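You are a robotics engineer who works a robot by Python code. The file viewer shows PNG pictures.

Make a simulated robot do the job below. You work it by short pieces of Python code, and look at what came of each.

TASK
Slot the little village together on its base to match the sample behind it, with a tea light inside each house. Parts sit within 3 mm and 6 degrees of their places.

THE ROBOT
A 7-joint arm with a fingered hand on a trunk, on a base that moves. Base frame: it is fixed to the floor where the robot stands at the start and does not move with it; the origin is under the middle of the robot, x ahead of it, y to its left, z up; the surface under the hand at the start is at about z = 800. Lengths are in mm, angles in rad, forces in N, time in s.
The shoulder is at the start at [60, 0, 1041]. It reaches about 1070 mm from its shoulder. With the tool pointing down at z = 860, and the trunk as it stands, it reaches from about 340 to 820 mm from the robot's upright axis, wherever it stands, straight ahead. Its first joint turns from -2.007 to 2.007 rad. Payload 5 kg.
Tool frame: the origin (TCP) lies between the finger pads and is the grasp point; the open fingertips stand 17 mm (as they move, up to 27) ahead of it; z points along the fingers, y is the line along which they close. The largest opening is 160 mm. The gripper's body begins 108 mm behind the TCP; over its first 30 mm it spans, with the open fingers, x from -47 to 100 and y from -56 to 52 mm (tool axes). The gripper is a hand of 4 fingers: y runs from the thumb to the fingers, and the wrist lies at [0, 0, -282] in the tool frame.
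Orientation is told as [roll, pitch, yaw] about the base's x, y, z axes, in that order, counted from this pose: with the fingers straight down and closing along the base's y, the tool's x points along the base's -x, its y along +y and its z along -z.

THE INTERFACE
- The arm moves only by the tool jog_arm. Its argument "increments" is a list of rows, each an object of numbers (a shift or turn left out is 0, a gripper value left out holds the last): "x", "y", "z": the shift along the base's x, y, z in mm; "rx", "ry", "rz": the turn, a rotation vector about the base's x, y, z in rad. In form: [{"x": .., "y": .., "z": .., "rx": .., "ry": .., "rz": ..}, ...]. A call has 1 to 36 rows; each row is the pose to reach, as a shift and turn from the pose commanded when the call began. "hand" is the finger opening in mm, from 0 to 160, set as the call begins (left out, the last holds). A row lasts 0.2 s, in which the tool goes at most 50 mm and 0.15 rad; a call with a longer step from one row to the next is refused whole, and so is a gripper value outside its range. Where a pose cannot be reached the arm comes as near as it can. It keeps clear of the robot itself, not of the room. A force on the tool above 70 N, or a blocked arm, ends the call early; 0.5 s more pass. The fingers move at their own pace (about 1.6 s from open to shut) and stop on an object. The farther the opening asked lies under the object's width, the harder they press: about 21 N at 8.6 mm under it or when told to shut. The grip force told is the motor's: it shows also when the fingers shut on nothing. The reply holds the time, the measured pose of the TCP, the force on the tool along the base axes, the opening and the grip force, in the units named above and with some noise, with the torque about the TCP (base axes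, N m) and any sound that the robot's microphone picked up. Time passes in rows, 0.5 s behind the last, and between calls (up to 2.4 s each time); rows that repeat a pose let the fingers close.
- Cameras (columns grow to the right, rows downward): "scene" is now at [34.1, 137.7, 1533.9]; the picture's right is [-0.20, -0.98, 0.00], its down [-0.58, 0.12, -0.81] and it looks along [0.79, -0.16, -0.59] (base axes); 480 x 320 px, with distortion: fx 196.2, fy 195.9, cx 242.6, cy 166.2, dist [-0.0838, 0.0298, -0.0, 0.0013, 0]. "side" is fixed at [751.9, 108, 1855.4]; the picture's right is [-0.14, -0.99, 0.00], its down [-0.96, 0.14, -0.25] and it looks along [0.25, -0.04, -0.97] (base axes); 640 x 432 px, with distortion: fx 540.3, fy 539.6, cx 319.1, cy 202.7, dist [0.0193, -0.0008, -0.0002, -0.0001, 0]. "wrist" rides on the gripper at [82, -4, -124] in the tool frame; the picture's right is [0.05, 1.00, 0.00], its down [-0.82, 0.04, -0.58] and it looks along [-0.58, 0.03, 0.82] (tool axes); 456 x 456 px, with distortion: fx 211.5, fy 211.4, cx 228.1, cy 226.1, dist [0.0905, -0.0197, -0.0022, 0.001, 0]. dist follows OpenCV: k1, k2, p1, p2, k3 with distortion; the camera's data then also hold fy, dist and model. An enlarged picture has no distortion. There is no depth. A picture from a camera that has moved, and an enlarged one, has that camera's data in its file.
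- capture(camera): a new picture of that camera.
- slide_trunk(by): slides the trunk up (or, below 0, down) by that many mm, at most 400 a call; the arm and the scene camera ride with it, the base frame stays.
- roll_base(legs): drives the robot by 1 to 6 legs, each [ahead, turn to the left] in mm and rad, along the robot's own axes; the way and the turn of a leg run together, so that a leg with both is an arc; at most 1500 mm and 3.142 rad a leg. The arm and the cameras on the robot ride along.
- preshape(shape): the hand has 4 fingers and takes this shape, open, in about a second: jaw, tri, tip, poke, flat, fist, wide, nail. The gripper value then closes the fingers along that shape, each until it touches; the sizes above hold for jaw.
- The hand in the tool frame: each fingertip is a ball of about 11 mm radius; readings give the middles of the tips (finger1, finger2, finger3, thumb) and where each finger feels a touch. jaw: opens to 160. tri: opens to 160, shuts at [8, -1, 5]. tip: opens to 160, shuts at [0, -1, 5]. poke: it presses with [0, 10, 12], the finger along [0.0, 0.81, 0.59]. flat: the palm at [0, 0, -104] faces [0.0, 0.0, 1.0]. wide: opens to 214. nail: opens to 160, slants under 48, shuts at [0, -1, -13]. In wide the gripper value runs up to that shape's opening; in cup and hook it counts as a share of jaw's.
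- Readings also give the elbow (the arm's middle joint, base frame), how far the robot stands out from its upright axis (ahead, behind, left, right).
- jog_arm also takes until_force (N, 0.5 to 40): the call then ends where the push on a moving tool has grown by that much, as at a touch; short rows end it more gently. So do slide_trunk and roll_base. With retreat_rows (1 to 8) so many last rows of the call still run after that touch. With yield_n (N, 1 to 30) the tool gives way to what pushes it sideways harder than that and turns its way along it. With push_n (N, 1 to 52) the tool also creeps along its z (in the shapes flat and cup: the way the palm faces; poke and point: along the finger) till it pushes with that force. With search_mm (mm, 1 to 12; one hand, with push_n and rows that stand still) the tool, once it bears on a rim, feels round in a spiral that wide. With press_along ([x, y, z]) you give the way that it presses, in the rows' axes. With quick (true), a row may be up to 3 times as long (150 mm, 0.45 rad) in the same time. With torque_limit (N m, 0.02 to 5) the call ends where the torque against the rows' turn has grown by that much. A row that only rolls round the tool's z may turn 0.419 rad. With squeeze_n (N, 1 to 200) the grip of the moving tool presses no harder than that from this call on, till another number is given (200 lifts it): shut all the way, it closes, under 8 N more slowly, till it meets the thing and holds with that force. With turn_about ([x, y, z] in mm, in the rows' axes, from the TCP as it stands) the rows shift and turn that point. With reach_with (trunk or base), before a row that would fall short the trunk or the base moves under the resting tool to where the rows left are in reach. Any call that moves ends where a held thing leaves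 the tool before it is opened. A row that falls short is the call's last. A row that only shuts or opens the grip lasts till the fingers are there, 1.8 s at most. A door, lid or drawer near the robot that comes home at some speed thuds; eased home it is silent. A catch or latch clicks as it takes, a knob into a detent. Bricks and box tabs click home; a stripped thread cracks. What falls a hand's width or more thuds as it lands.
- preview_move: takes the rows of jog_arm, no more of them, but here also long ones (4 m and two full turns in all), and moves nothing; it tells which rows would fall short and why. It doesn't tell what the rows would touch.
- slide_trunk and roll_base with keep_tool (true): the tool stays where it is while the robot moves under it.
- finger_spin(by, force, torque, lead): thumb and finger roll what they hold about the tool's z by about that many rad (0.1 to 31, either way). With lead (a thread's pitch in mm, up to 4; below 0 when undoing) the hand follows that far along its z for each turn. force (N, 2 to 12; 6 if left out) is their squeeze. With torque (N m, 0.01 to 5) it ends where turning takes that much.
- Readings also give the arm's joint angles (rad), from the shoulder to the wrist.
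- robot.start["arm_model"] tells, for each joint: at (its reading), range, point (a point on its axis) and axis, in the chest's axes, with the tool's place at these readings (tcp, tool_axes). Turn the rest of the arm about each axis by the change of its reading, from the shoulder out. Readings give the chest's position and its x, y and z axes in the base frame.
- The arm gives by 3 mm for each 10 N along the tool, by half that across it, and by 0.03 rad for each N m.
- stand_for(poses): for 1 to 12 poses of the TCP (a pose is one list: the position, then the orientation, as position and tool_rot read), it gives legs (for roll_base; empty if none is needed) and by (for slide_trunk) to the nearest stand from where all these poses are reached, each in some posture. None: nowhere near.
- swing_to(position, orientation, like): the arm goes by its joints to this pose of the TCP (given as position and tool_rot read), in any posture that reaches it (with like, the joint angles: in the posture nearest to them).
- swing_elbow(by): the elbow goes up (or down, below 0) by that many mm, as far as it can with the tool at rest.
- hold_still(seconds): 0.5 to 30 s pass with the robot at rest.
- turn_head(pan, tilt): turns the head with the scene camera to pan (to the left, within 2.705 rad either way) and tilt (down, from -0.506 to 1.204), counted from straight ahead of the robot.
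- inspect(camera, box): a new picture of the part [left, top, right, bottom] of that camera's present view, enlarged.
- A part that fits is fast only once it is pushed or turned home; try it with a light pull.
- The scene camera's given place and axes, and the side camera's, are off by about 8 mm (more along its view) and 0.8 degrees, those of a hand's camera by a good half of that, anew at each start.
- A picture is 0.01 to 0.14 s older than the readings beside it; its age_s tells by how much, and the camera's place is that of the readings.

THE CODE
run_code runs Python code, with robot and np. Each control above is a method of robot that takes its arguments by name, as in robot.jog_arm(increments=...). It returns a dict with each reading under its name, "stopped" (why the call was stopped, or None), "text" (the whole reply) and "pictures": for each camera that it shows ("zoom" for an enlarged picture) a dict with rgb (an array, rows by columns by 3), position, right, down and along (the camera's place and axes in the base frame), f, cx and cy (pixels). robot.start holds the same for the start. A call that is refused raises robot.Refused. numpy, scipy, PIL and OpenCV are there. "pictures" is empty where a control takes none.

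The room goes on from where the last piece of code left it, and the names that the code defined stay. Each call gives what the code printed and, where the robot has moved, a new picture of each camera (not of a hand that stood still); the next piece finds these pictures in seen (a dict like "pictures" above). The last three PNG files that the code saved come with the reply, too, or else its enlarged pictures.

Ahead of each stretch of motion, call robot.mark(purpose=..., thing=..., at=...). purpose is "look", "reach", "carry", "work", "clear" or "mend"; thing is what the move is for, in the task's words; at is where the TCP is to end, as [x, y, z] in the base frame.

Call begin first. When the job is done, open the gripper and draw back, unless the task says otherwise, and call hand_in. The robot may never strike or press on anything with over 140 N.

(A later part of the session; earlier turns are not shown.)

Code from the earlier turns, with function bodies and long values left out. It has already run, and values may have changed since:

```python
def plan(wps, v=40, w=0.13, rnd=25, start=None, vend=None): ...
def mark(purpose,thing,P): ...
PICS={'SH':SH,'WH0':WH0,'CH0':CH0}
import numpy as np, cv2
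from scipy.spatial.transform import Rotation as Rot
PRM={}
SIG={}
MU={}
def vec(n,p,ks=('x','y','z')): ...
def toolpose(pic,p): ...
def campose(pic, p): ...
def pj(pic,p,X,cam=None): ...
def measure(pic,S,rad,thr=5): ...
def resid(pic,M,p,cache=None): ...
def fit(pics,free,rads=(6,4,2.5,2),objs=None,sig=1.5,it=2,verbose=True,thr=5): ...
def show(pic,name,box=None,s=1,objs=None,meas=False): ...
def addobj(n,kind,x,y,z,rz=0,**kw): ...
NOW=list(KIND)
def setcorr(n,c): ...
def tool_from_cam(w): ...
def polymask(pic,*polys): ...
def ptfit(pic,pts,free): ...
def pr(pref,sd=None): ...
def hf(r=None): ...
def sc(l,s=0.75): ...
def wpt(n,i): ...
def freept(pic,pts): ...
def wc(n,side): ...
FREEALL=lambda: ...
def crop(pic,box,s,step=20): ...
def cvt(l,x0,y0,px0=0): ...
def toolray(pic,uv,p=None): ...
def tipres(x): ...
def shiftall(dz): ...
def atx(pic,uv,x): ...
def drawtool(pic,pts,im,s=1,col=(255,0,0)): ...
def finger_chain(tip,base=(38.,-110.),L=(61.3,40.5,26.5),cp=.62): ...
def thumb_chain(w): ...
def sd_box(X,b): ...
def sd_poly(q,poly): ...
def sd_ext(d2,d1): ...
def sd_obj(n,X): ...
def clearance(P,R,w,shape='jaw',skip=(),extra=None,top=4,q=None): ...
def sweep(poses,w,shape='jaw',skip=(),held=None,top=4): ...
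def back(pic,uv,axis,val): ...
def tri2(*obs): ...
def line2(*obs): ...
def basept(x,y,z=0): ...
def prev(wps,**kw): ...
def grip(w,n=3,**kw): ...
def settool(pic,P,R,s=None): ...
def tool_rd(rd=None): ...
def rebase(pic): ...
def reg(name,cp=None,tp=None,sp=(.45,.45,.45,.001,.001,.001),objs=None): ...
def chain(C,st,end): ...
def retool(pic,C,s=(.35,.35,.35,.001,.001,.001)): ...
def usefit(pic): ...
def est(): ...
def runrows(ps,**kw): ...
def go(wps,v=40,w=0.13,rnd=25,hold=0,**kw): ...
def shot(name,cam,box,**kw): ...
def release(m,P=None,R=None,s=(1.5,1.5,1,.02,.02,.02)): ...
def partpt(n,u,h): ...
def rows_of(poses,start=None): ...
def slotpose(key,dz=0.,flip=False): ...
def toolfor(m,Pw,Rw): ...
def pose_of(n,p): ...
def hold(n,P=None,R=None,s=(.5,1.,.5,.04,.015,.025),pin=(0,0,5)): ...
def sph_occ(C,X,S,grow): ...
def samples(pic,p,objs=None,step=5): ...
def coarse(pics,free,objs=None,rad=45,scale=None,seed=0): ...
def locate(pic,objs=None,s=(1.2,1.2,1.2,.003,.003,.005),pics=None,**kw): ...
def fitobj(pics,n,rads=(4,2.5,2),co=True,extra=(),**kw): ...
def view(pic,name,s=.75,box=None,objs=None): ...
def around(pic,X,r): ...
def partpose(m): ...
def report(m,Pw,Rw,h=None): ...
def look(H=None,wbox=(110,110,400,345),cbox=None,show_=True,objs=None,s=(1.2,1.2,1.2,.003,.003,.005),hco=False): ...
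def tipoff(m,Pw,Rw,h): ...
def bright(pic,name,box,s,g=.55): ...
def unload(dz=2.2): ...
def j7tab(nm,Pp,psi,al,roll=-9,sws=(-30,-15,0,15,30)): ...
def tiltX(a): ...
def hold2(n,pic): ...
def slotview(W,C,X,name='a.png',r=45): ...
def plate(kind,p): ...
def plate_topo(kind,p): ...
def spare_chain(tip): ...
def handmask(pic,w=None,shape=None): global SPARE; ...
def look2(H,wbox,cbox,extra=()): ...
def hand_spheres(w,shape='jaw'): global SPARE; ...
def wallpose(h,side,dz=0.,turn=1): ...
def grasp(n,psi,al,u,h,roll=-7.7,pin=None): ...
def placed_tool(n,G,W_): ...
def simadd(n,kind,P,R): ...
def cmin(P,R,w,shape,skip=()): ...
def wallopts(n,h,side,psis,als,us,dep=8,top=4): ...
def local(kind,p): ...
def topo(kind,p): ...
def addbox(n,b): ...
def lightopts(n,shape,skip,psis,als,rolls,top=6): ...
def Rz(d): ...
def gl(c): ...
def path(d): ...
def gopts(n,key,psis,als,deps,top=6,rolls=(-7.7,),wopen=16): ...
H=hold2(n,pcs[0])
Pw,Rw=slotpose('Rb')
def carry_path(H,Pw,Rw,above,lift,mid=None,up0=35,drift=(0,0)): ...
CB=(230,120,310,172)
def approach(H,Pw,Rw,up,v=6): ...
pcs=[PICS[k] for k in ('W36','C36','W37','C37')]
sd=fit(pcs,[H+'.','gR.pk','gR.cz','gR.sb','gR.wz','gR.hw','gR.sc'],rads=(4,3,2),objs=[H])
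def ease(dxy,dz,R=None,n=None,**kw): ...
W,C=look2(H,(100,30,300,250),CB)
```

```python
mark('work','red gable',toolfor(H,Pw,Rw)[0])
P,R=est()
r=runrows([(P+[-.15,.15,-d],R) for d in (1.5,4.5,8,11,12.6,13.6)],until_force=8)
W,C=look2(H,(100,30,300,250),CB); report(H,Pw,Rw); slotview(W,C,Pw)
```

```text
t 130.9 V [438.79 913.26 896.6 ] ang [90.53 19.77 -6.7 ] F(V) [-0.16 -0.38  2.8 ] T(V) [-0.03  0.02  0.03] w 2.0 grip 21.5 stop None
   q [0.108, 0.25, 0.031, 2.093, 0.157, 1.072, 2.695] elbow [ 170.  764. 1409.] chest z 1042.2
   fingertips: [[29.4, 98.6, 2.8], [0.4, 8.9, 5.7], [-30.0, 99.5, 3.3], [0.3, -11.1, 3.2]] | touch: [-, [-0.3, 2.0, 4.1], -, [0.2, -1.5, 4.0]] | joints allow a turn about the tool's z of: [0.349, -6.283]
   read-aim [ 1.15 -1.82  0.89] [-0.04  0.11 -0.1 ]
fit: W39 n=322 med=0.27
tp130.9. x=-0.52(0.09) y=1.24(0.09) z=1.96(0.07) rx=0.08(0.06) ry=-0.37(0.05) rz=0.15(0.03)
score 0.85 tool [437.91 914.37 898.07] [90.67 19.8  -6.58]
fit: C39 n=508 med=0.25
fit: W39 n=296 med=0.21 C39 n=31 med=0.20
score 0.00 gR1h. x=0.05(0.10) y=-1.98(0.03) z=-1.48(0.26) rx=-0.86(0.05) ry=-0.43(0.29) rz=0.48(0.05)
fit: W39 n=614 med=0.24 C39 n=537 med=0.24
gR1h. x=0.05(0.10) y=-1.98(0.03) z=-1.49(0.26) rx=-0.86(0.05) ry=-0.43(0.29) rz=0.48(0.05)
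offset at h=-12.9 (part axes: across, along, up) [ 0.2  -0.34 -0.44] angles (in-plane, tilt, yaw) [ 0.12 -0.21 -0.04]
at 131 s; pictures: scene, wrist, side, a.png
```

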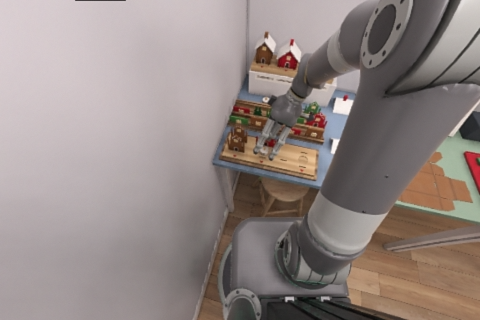

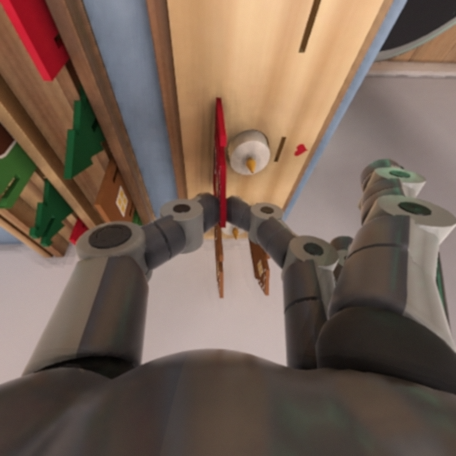

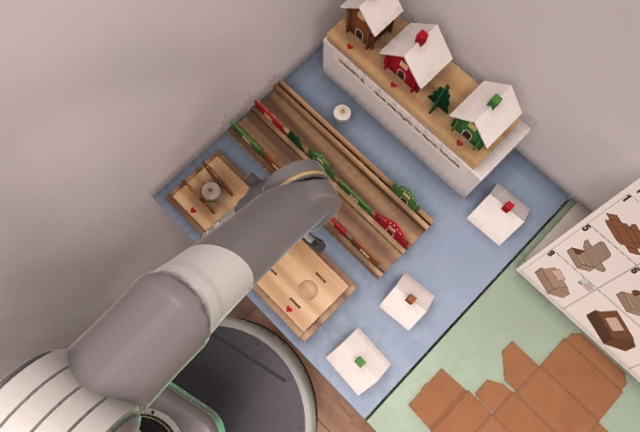

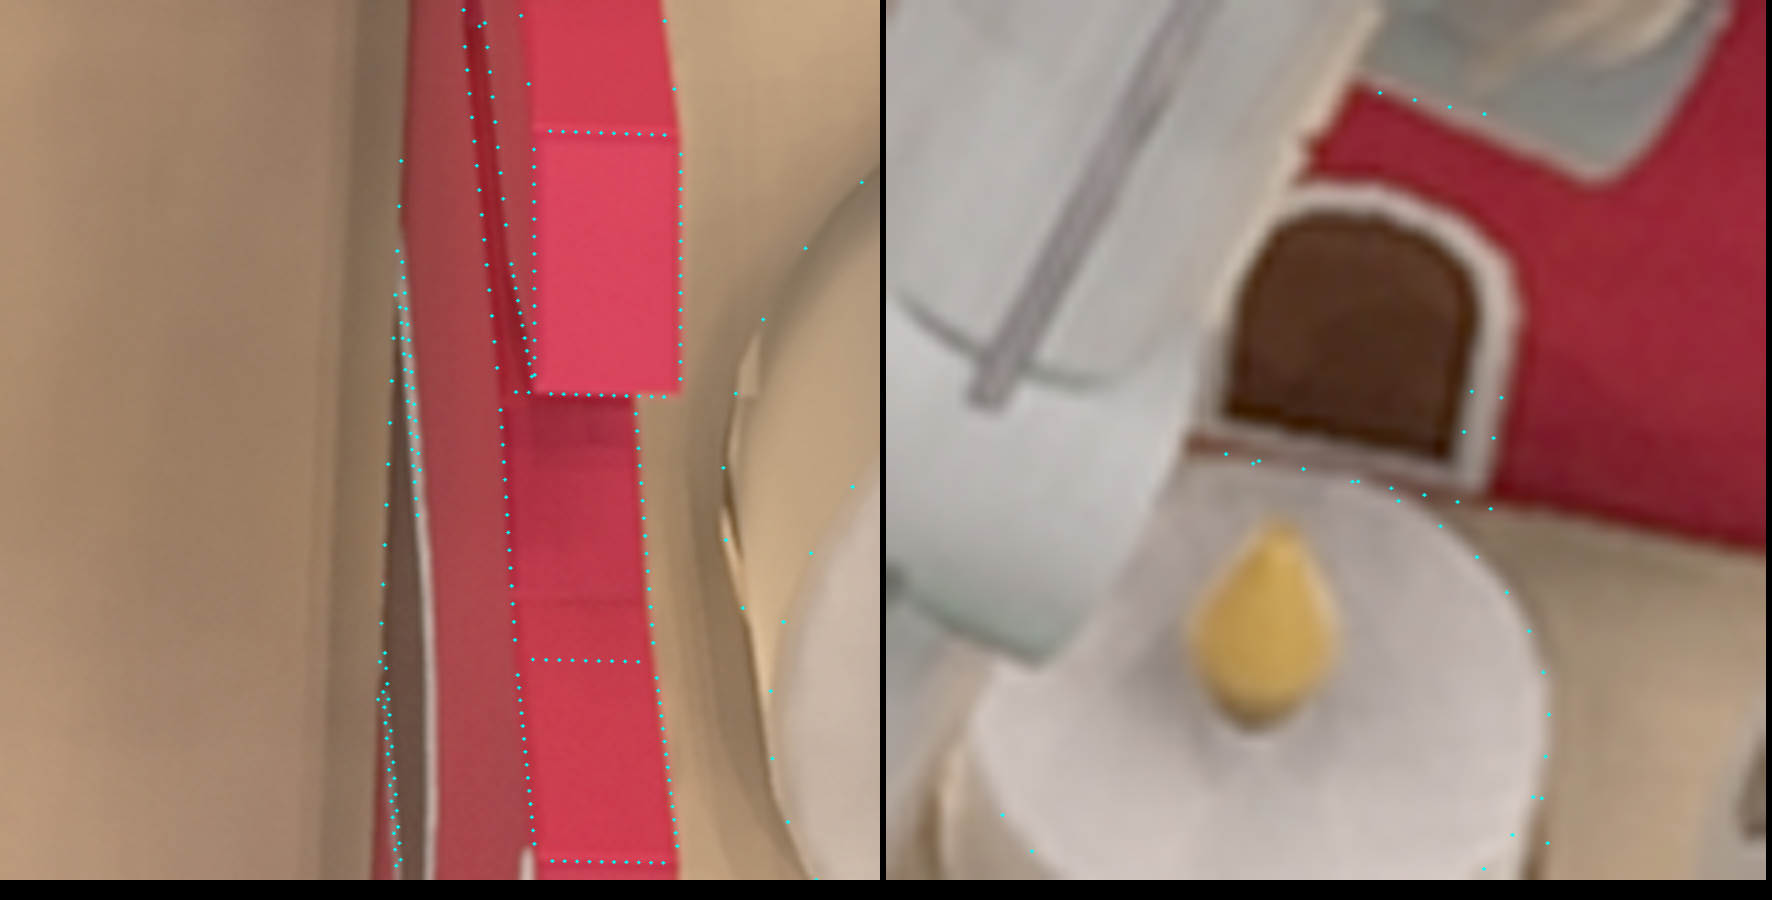

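```python
Ph_,Rh_=partpose(H)
gp=release(H,Ph_+[0,0,.45],Rh_,s=(.4,.4,.3,.01,.005,.01)); unload(1.6)
for k in ('gR.pk','gR.cz','gR.sb','gR.wz'): PRM[k]-=.45; MU[k]=PRM[k]; SIG[k]=.4
PRM['gR2.z']+=.3; MU['gR2.z']=PRM['gR2.z']
n='gR2'; G=grasp(n,-270,20,0,PRM['gR.pk']-12.5,-7.0); Pg,Rg=G
T=placed_tool(n,G,slotpose('Rf')); j7tab('place',T[0],-270,20,-7.7); print(clearance(*T,1,'tipU',skip=(n,)),clearance(*T,12,'tipO',skip=(n,)))
P,R=est()
wps=[(P+[0,0,25],R),(P+[10,-25,62],R),(Pg+[-30,35,68],Rg),(Pg+[0,0,48],Rg),(Pg+[0,0,27],Rg)]
ps=plan(wps,v=5,w=.02,rnd=15,start=(P,R)); print(sweep(ps[3:],20,'tipO',top=6))
print(sweep(plan([(Pg,Rg)],v=3,start=(Pg+[0,0,30],Rg)),20,'tipO',top=5)); print(clearance(Pg,Rg,1,'tipU',skip=(n,)))
```

```text
place -270 20 -30: j7 3.34 j6 0.96 elY 600 | -15: j7 3.02 j6 0.96 elY 678 | 0: j7 2.70 j6 1.05 elY 762 | 15: j7 2.41 j6 1.21 elY 848 | 30: j7 2.16 j6 1.42 elY 929
[(11.8, 'gR1p', 'th.1'), (35.2, 'l2p', 'th.2'), (63.3, 'base', 'th.2'), (64.0, 'gB1p', 'th.2')] [(9.4, 'gR1p', 'th.1'), (32.9, 'l2p', 'th.2'), (62.4, 'base', 'th.2'), (64.3, 'gB1p', 'th.2')]
[(6.9, 'gR1p', 'th.2', 0), (12.1, 'gR2', 'th.2', 63), (36.8, 'gG2', 'th.2', 63), (48.4, 'l2p', 'f+0.2', 0), (55.2, 'wB2', 'f+0.2', 63), (58.0, 'tB', 'th.j2', 0)]
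[(6.1, 'gR2', 'f+0.2', 6), (23.2, 'gG2', 'th.j2', 11), (37.0, 'wB2', 'f+0.j2', 11), (56.5, 'wG2', 'th.2', 11), (60.0, 'rail3', 'th.2', 11)]
[(22.6, 'wB2', 'f+30.2'), (30.2, 'gG2', 'th.j2'), (55.5, 'wG2', 'th.2'), (61.0, 'rail2', 'th.2')]
at 131 s; pictures: none, as the robot has not moved
```

```python
mark('clear','red gable',P+[0,0,25])
r=runrows([(P+[0,0,.5],R),(P+[0,0,1.5],R),(P+[0,0,8],R),(P+[0,0,22],R)],hand=19)
pcs=look(None,wbox=(100,30,330,300),objs=[m for m in NOW if m!=gp]); fitobj(pcs,gp,co=False); print(vec(gp,PRM)-Pw); view(pcs[0],'a.png',0.5)
```

```text
t 133.0 V [439.36 911.84 920.1 ] ang [90.47 19.71 -6.7 ] F(V) [ 0.49 -1.36  0.  ] T(V) [ 0.02 -0.    0.01] w 18.2 grip 0.2 stop None
   q [0.105, 0.215, 0.026, 2.07, 0.122, 1.136, 2.702] elbow [ 154.  767. 1412.] chest z 1042.1
   fingertips: [[30.7, 124.1, -14.3], [-0.2, 20.2, 6.2], [-30.1, 124.0, -14.6], [-0.5, -21.6, 4.7]] | joints allow a turn about the tool's z of: [0.349, -6.283]
   read-aim [ 1.91 -2.47  1.96] [-0.08  0.11 -0.16]
fit: W40 n=812 med=0.27
tp133.0. x=0.79(0.06) y=0.39(0.06) z=2.36(0.06) rx=0.03(0.04) ry=-0.41(0.03) rz=0.10(0.02)
score 0.82 tool [439.22 913.52 920.46] [90.63 19.75 -6.54]
fit: W40 n=346 med=0.20
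score 0.00 gR1p. x=437.15(0.03) y=915.39(0.12) z=820.19(0.20) rx=0.01(0.13) ry=-0.08(0.04) rz=0.17(0.03)
[ 0.11 -0.49  0.05]
at 133 s; pictures: scene, wrist, side, a.png
```

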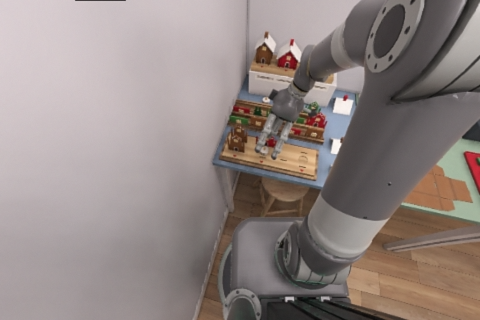

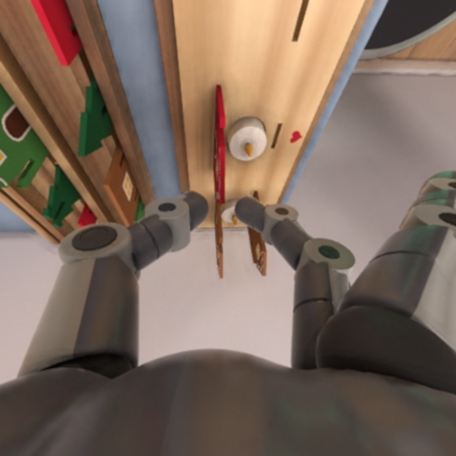

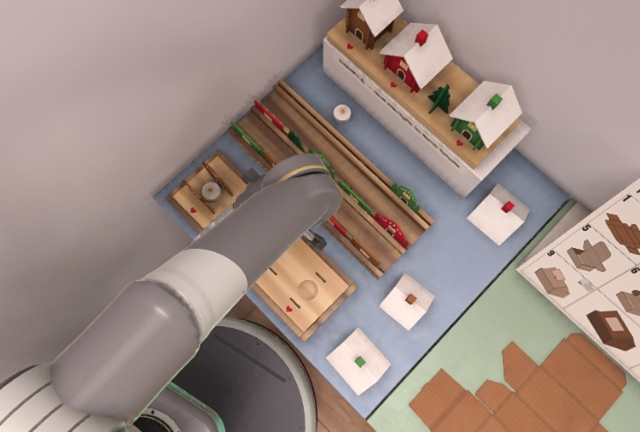

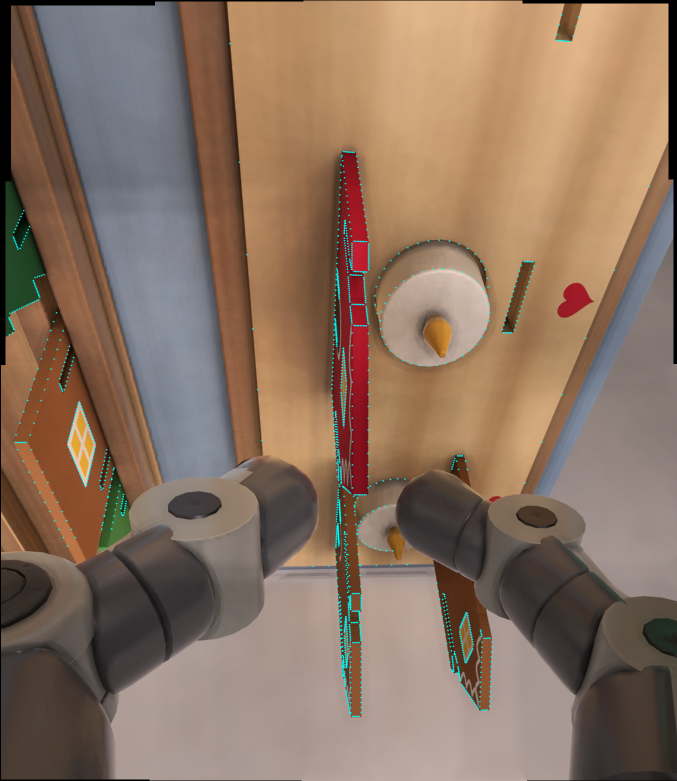

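```python
P,R=est()
wps=[(P+[0,-12,26],R),(P+[25,-50,40],R),(Pg+[-30,35,60],Rg),(Pg+[0,0,46],Rg),(Pg+[0,0,27],Rg)]
ps=plan(wps,v=5,w=.02,rnd=15,start=(P,R)); c=sweep(ps[1:],19,'tipO',top=6); print(c)
assert c[0][0]>6
mark('reach','red gable',Pg)
r=go(wps,v=42,rnd=15)
pcs=look(None,wbox=(100,30,330,300),objs=[m for m in NOW if m!=n]); fitobj(pcs,n,co=False); view(pcs[0],'a.png',0.5)
G=grasp(n,-270,20,0,PRM['gR.pk']-12.5,-7.0); Pg,Rg=G; print(est()[0]-Pg)
```

```text
[(10.8, 'gR1p', 'th.2', 0), (11.7, 'gR2', 'th.2', 60), (37.2, 'gG2', 'th.2', 60), (55.5, 'wB2', 'f+0.2', 60), (61.9, 'l2p', 'f+0.2', 0), (65.8, 'tB', 'th.j2', 0)]
t 135.4 V [599.66 718.   922.8 ] ang [89.84 19.77 -7.45] F(V) [-0.08 -0.44 -0.7 ] T(V) [0.03 0.   0.01] w 18.2 grip 0.0 stop None
   q [0.387, 0.593, -0.082, 1.478, -0.089, 1.546, 2.309] elbow [ 285.  707. 1340.] chest z 1040.3
   fingertips: [[30.7, 124.1, -14.3], [-0.2, 20.2, 6.2], [-30.1, 124.0, -14.6], [-0.5, -21.6, 4.7]] | joints allow a turn about the tool's z of: [2.094, -5.934]
   read-aim [-0.8  -1.57 -1.97] [-0.23  0.41 -0.06]
fit: W41 n=1421 med=0.33
tp135.4. x=-0.33(0.04) y=-0.21(0.04) z=0.22(0.05) rx=-0.12(0.02) ry=0.02(0.03) rz=0.22(0.01)
score 0.75 tool [599.63 719.07 922.78] [90.13 19.85 -7.37]
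fit: W41 n=319 med=0.19
score 0.00 gR2. x=598.40(0.04) y=721.31(0.16) z=817.13(0.24) rx=-0.01(0.14) ry=-0.05(0.05) rz=0.10(0.04)
[-1.14 -0.55 25.09]
at 135 s; pictures: scene, wrist, side, a.png
```

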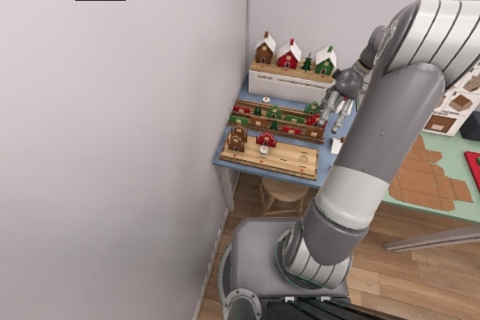

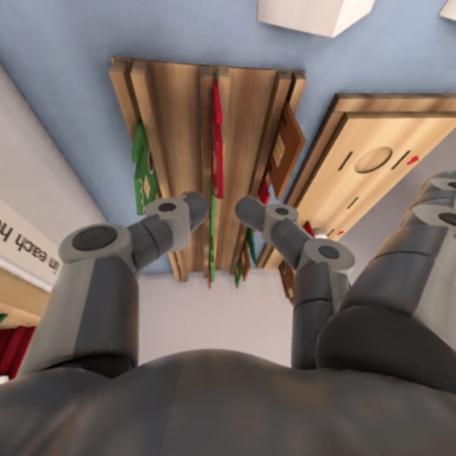

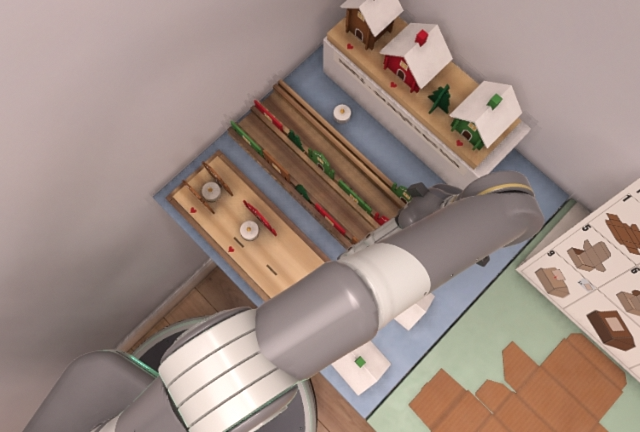

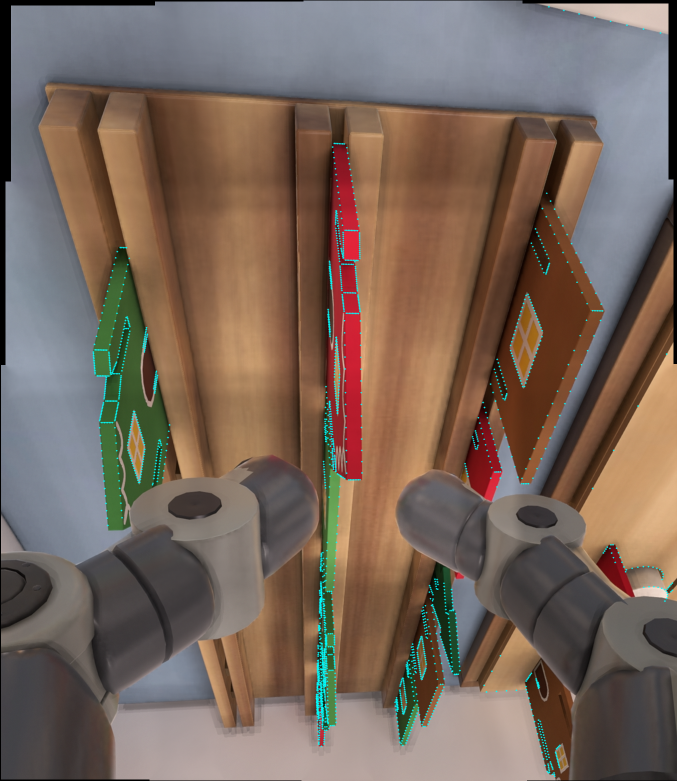

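```python
PINT=np.array([0,.6,5.0])
G=grasp(n,-270,20,0,PRM['gR.pk']-12.5,-7.0); Pg,Rg=G
r=go([(Pg+[0,0,14],Rg),(Pg,Rg)],v=12,rnd=4)
pcs=look(None,wbox=(100,30,330,300)); P,R=est(); e=P+R@PINT-partpt(n,0,PRM['gR.pk']-12.5); print(e)
assert np.abs(e).max()<2.5
r=runrows([(P-e*[1,1,0],R)]*4,hand=0)
pcs=look(None,wbox=(100,30,330,300),objs=[m for m in NOW if m!=n]); H=hold2(n,pcs[0]); view(pcs[0],'a.png',0.5); P,R=est(); print(P-Pg, partpose(H)[0]-vec(n,PRM))
```

```text
t 136.7 V [600.51 719.49 898.  ] ang [90.07 19.88 -6.82] F(V) [ 0.04 -0.28  0.  ] T(V) [ 0.03 -0.03 -0.01] w 18.2 grip 0.0 stop None
   q [0.387, 0.618, -0.084, 1.51, -0.045, 1.473, 2.311] elbow [ 291.  708. 1334.] chest z 1040.3
   fingertips: [[30.7, 124.1, -14.3], [-0.2, 20.2, 6.2], [-30.1, 124.0, -14.6], [-0.5, -21.6, 4.7]] | joints allow a turn about the tool's z of: [2.094, -5.934]
   read-aim [ 0.81 -0.59 -0.34] [-0.04 -0.1  -0.08]
fit: W42 n=1705 med=0.32
tp136.7. x=0.51(0.02) y=-0.72(0.03) z=-0.07(0.04) rx=-0.18(0.02) ry=-0.17(0.02) rz=0.35(0.01)
score 0.81 tool [600.38 719.16 897.27] [90.32 19.92 -6.75]
[ 0.85 -0.52 -0.29]
t 138.0 V [599.47 719.26 898.1 ] ang [90.07 19.88 -6.7 ] F(V) [-0.06 -0.08  0.1 ] T(V) [ 0.01 -0.01 -0.04] w 0.5 grip 21.2 stop None
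   q [0.386, 0.613, -0.084, 1.515, -0.045, 1.47, 2.313] elbow [ 287.  706. 1336.] chest z 1040.3
   mean force: [0.26, -0.15, -0.07] | fingertips: [[29.5, 119.1, -9.8], [-0.2, 9.0, 5.9], [-30.1, 118.8, -9.7], [0.3, -12.3, 2.6]] | touch: [-, [-0.1, 2.0, 5.2], -, [0.6, -2.3, 4.9]] | joints allow a turn about the tool's z of: [2.094, -5.934]
   read-aim [-0.19 -0.54  0.53] [-0.03 -0.02 -0.24]
fit: W43 n=1251 med=0.34
tp138.0. x=0.30(0.03) y=-0.12(0.04) z=0.28(0.05) rx=-0.20(0.02) ry=-0.18(0.03) rz=0.32(0.01)
score 0.82 tool [599.32 720.27 897.62] [90.3  19.9  -6.74]
fit: W43 n=331 med=0.26
score 0.85 gR2h. x=0.03(0.09) y=0.20(0.03) z=-0.81(0.24) rx=-0.16(0.04) ry=0.02(0.12) rz=-0.06(0.04)
[-0.22  0.6   0.06] [-0.27 -0.33  0.77]
at 138 s; pictures: scene, wrist, side, a.png
```

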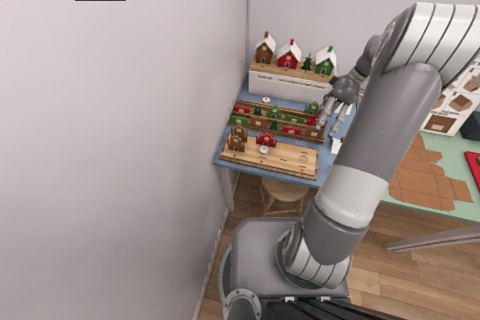

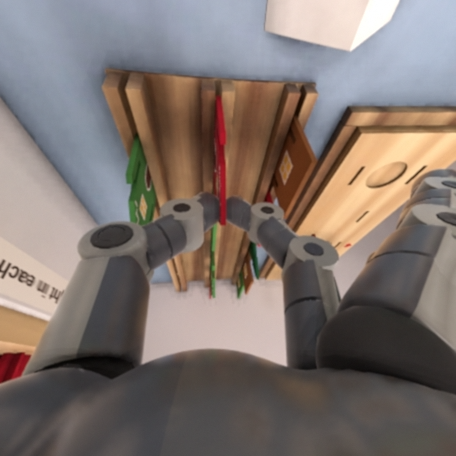

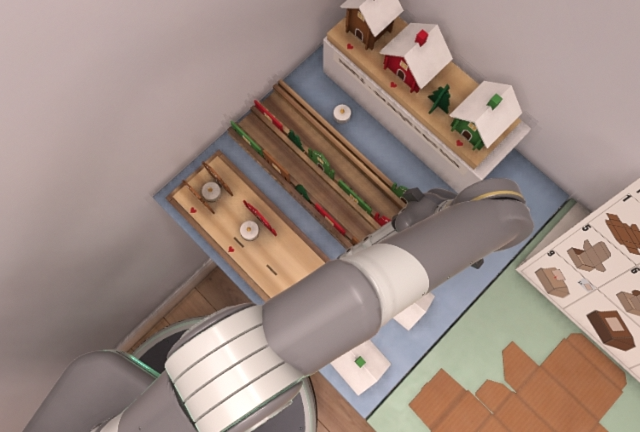

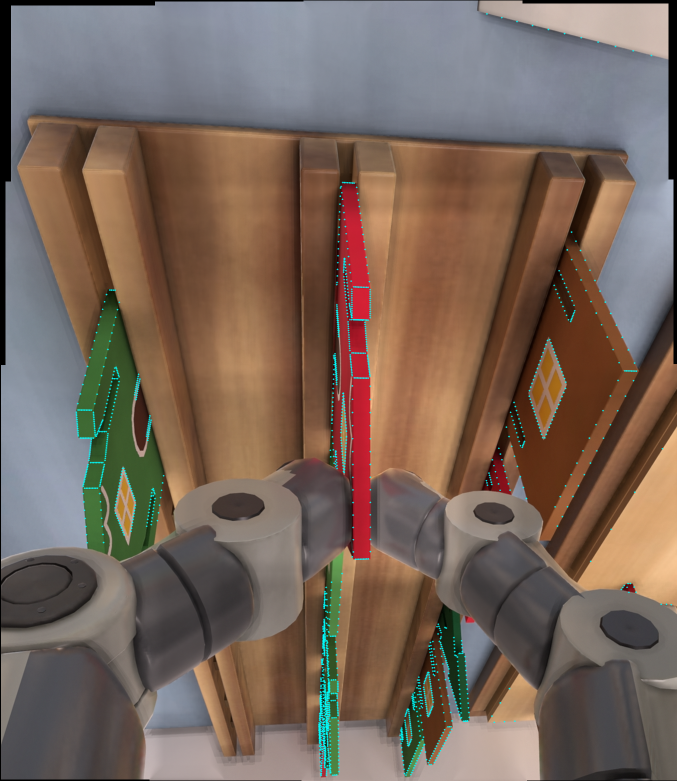

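```python
Pw,Rw=slotpose('Rf'); Pt,Rt=toolfor(H,Pw,Rw); P,R=est()
wps=[(P+[0,0,35],R),(P+[-4,0,85],R),(P+[-45,15,100],R),(np.r_[420,800,P[2]+95],Rt),(Pt+[0,-35,72],Rt),(Pt+[0,0,52],Rt),(Pt+[0,0,28],Rt)]
ps=plan(wps,v=5,w=.02,rnd=15,start=est()); c=sweep(ps[6:],1,'tipU',held=H,top=8); print(c)
assert c[0][0]>7
mark('carry','red gable',Pt)
ps=[(P+[0,0,6],R)]+plan(wps,v=40,w=.13,rnd=15,start=(P+[0,0,6],R))
r=runrows(ps)
CB=(225,122,305,174)
W,C=look2(H,(100,30,300,250),CB); report(H,Pw,Rw); slotview(W,C,Pw)
```

```text
[(10.9, 'l2p', 'extra', 83), (11.5, 'wG2', 'extra', 0), (15.1, 'base', 'extra', 83), (16.6, 'rail2', 'extra', 0), (31.8, 'wB2', 'extra', 26), (32.8, 'gR1p', 'th.2', 83), (32.8, 'rackfloor', 'extra', 0), (34.0, 'gB1p', 'extra', 82)]
t 141.2 V [378.33 915.99 929.1 ] ang [89.96 20.11 -6.99] F(V) [-0.78  0.46 -0.9 ] T(V) [-0.01  0.02 -0.02] w 0.5 grip 20.9 stop None
   q [0.094, 0.066, 0.045, 2.232, 0.152, 1.114, 2.726] elbow [ 101.  756. 1425.] chest z 1040.3
   fingertips: [[29.3, 97.7, 4.0], [-0.2, 9.0, 5.9], [-29.4, 97.3, 4.6], [-0.3, -11.8, 3.3]] | touch: [-, [0.8, 1.8, 4.8], -, [1.0, -1.7, 4.0]] | joints allow a turn about the tool's z of: [0.175, -5.76]
   read-aim [0.99 1.21 1.49] [ 0.22  0.29 -0.2 ]
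fit: W44 n=596 med=0.33
tp141.2. x=0.00(0.05) y=2.66(0.09) z=2.04(0.09) rx=0.08(0.05) ry=0.09(0.03) rz=0.34(0.02)
score 0.70 tool [377.54 917.71 929.6 ] [90.21 20.22 -6.94]
fit: C44 n=429 med=0.25
fit: W44 n=357 med=0.24 C44 n=46 med=0.36
score 0.00 gR2h. x=-0.14(0.11) y=0.25(0.03) z=-1.17(0.29) rx=0.02(0.03) ry=0.07(0.13) rz=-0.10(0.04)
fit: W44 n=940 med=0.29 C44 n=471 med=0.25
gR2h. x=-0.15(0.11) y=0.25(0.03) z=-1.12(0.29) rx=0.02(0.03) ry=0.09(0.13) rz=-0.10(0.04)
offset at h=-12.9 (part axes: across, along, up) [-0.45  3.21 30.11] angles (in-plane, tilt, yaw) [0.22 0.09 0.01]
at 141 s; pictures: scene, wrist, side, a.png
```

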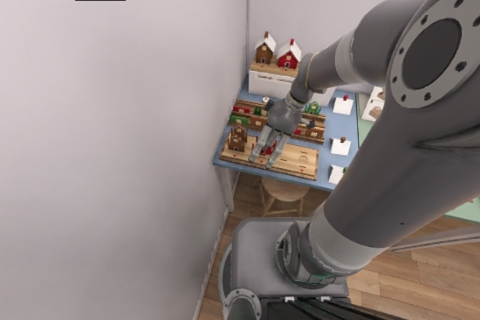

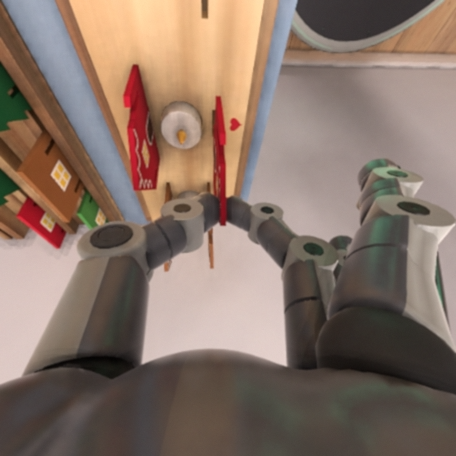

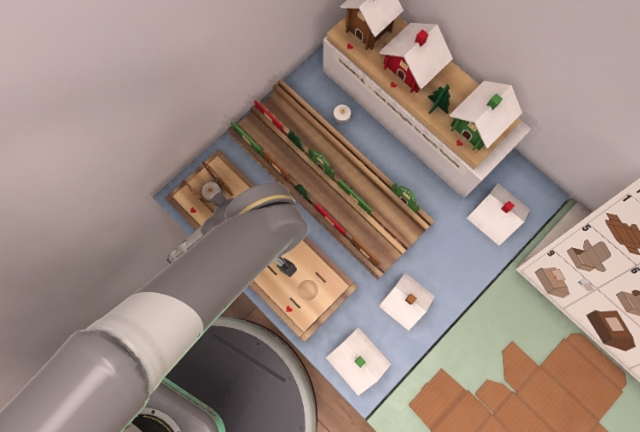

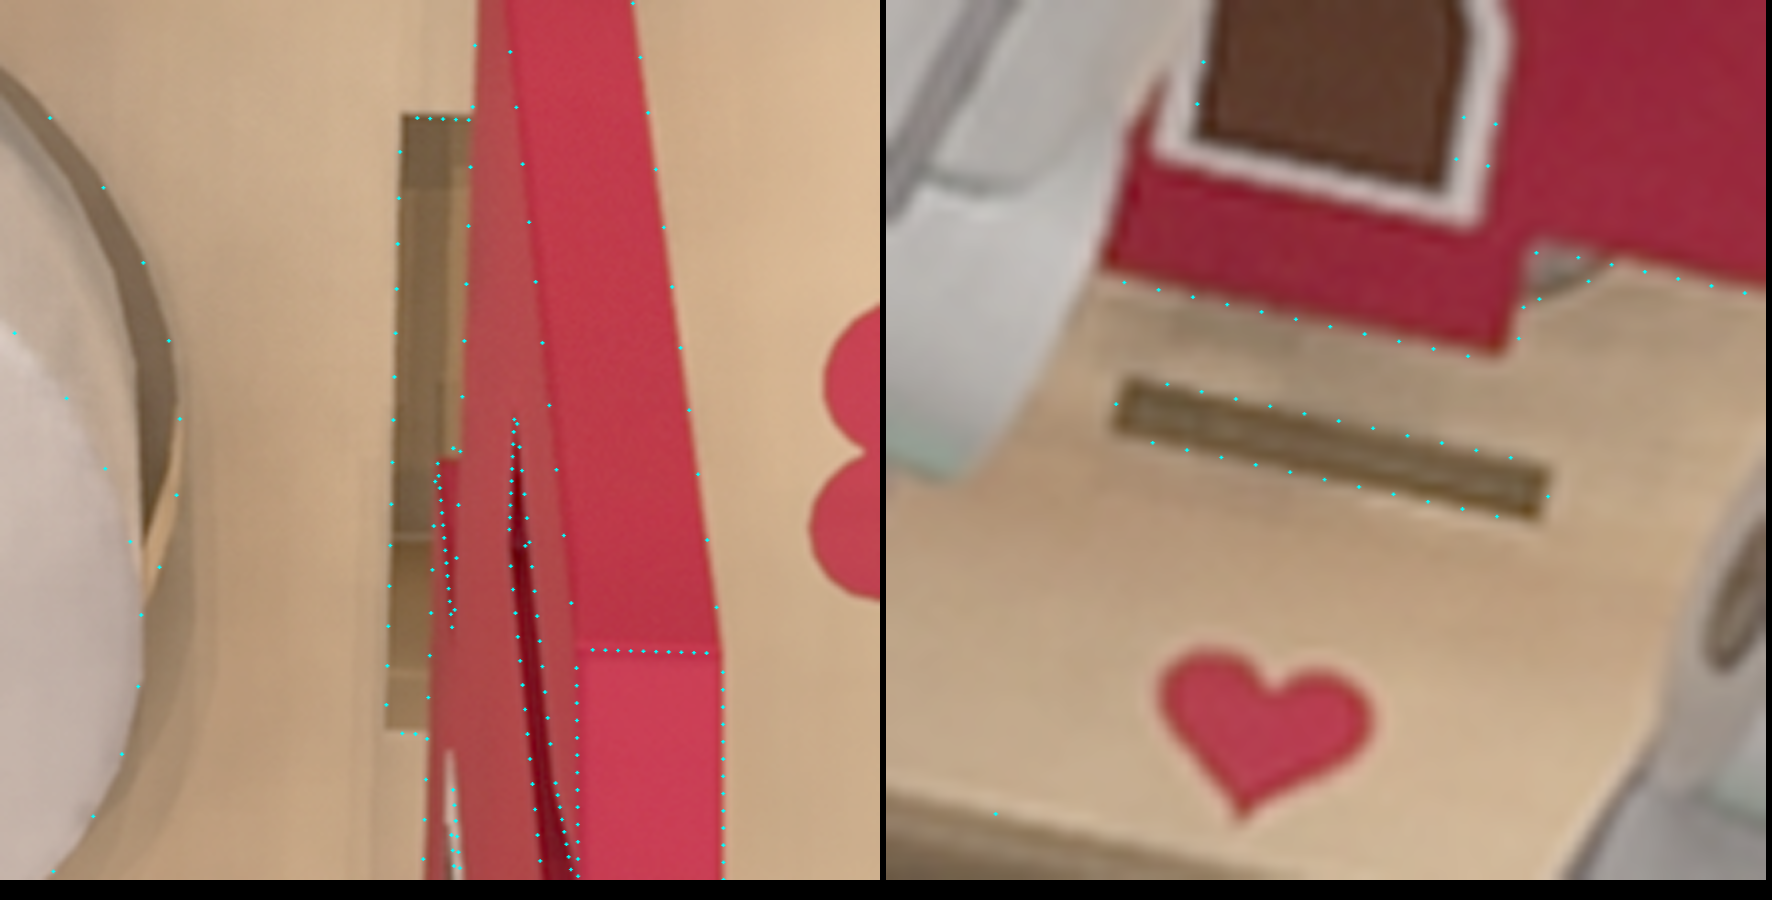

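```python
Pw=Pw+[0,-.25,0]
r=approach(H,Pw,Rw,12.9+1.5)
W,C=look2(H,(100,30,300,250),CB); report(H,Pw,Rw); slotview(W,C,Pw)
```

```text
t 142.3 V [377.42 911.57 913.9 ] ang [90.07 19.71 -6.82] F(V) [0.54 0.22 0.5 ] T(V) [-0.02  0.02  0.  ] w 0.5 grip 21.0 stop None
   q [0.098, 0.089, 0.042, 2.253, 0.169, 1.065, 2.719] elbow [ 106.  760. 1422.] chest z 1040.3
   fingertips: [[29.3, 97.7, 4.0], [-0.2, 9.0, 5.9], [-29.4, 97.3, 4.6], [-0.3, -11.8, 3.3]] | touch: [-, [0.0, 2.1, 5.2], -, [-0.2, -1.7, 4.2]] | joints allow a turn about the tool's z of: [0.175, -5.76]
   read-aim [ 0.14 -3.33 -0.3 ] [-0.29 -0.04 -0.19]
fit: W45 n=532 med=0.30
tp142.3. x=-0.53(0.05) y=1.05(0.08) z=1.75(0.08) rx=-0.14(0.05) ry=-0.02(0.03) rz=0.29(0.02)
score 0.75 tool [377.31 912.99 913.61] [90.22 19.78 -6.73]
fit: C45 n=432 med=0.28
fit: W45 n=357 med=0.21 C45 n=50 med=0.30
score 0.00 gR2h. x=-0.14(0.10) y=0.28(0.04) z=-1.14(0.29) rx=0.05(0.03) ry=-0.07(0.12) rz=-0.11(0.04)
fit: W45 n=870 med=0.25 C45 n=478 med=0.27
gR2h. x=-0.15(0.10) y=0.28(0.04) z=-1.11(0.29) rx=0.05(0.03) ry=-0.05(0.13) rz=-0.11(0.04)
offset at h=-12.9 (part axes: across, along, up) [-0.36 -1.74 14.11] angles (in-plane, tilt, yaw) [-0.07 -0.13 -0.07]
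at 142 s; pictures: scene, wrist, side, a.png
```

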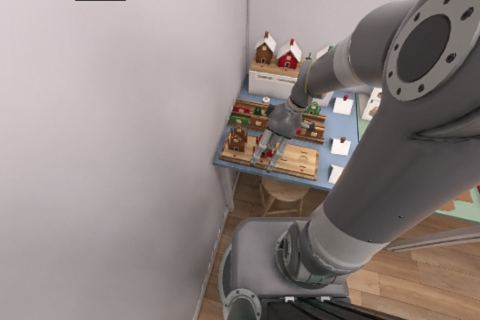

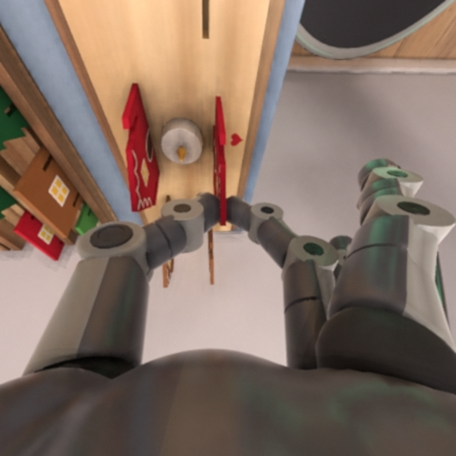

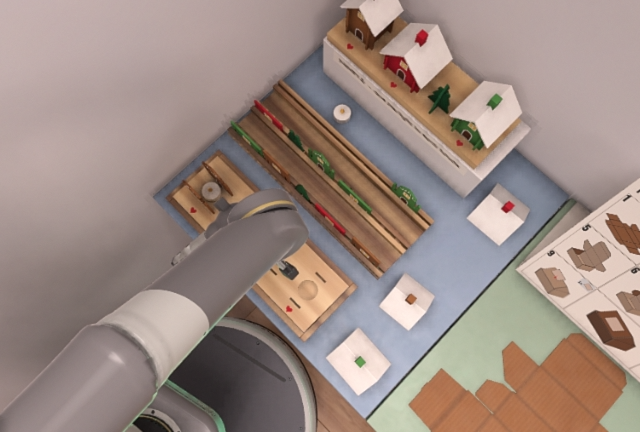

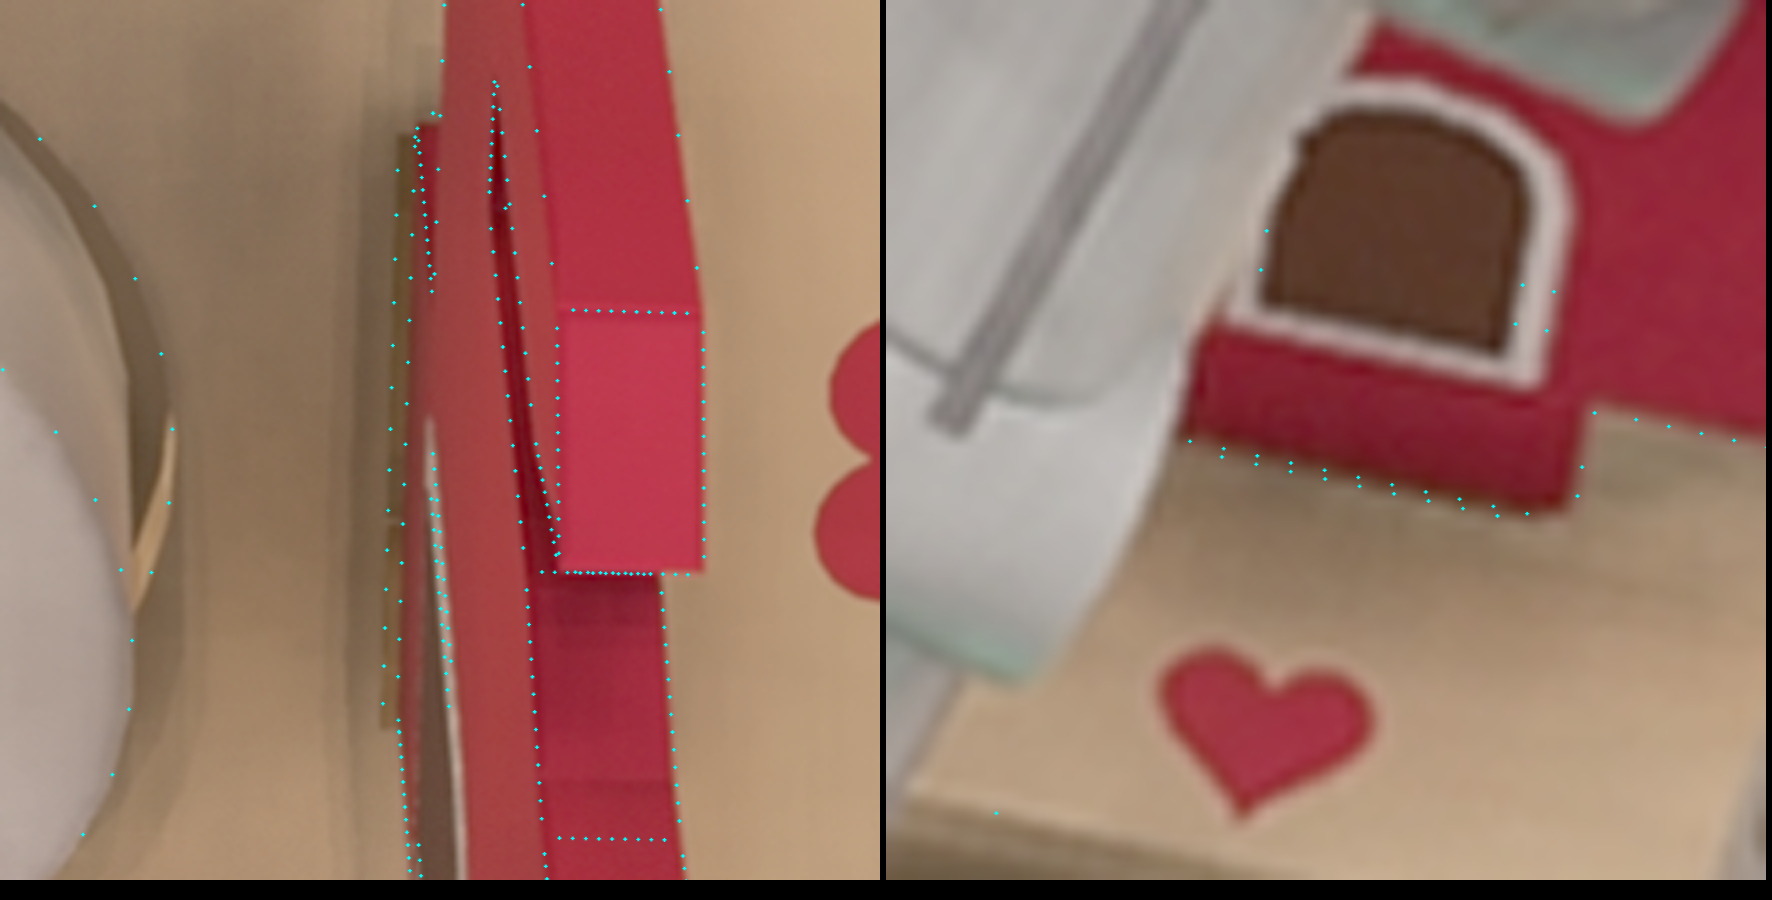

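```python
r=ease([.35,1.6],.5,n=3)
W,C=look2(H,(100,30,300,250),CB); report(H,Pw,Rw); slotview(W,C,Pw)
```

```text
t 143.3 V [378.85 913.   911.9 ] ang [90.07 19.71 -6.82] F(V) [-0.18  0.76 -0.1 ] T(V) [ 0.02 -0.01 -0.02] w 0.5 grip 20.7 stop None
   q [0.094, 0.093, 0.044, 2.253, 0.173, 1.059, 2.723] elbow [ 108.  759. 1422.] chest z 1040.3
   fingertips: [[29.3, 97.7, 4.0], [-0.2, 9.0, 5.9], [-29.4, 97.3, 4.6], [-0.3, -11.8, 3.3]] | touch: [-, [0.2, 2.3, 5.1], -, [-0.2, -2.4, 3.9]] | joints allow a turn about the tool's z of: [0.175, -5.76]
   read-aim [ 1.06 -1.42 -1.28] [-0.07  0.08 -0.11]
fit: W46 n=530 med=0.30
tp143.3. x=-0.75(0.05) y=1.02(0.08) z=0.68(0.08) rx=-0.19(0.05) ry=-0.02(0.03) rz=0.30(0.02)
score 0.78 tool [377.44 914.56 912.04] [90.23 19.73 -6.72]
fit: C46 n=433 med=0.26
fit: W46 n=362 med=0.19 C46 n=47 med=0.21
score 0.00 gR2h. x=-0.13(0.10) y=0.28(0.03) z=-1.21(0.27) rx=0.06(0.03) ry=0.06(0.12) rz=-0.10(0.04)
fit: W46 n=865 med=0.25 C46 n=478 med=0.25
gR2h. x=-0.14(0.10) y=0.28(0.03) z=-1.18(0.28) rx=0.06(0.03) ry=0.08(0.12) rz=-0.10(0.04)
offset at h=-12.9 (part axes: across, along, up) [-0.19 -0.48 12.6 ] angles (in-plane, tilt, yaw) [-0.25 -0.15 -0.06]
at 143 s; pictures: scene, wrist, side, a.png
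```

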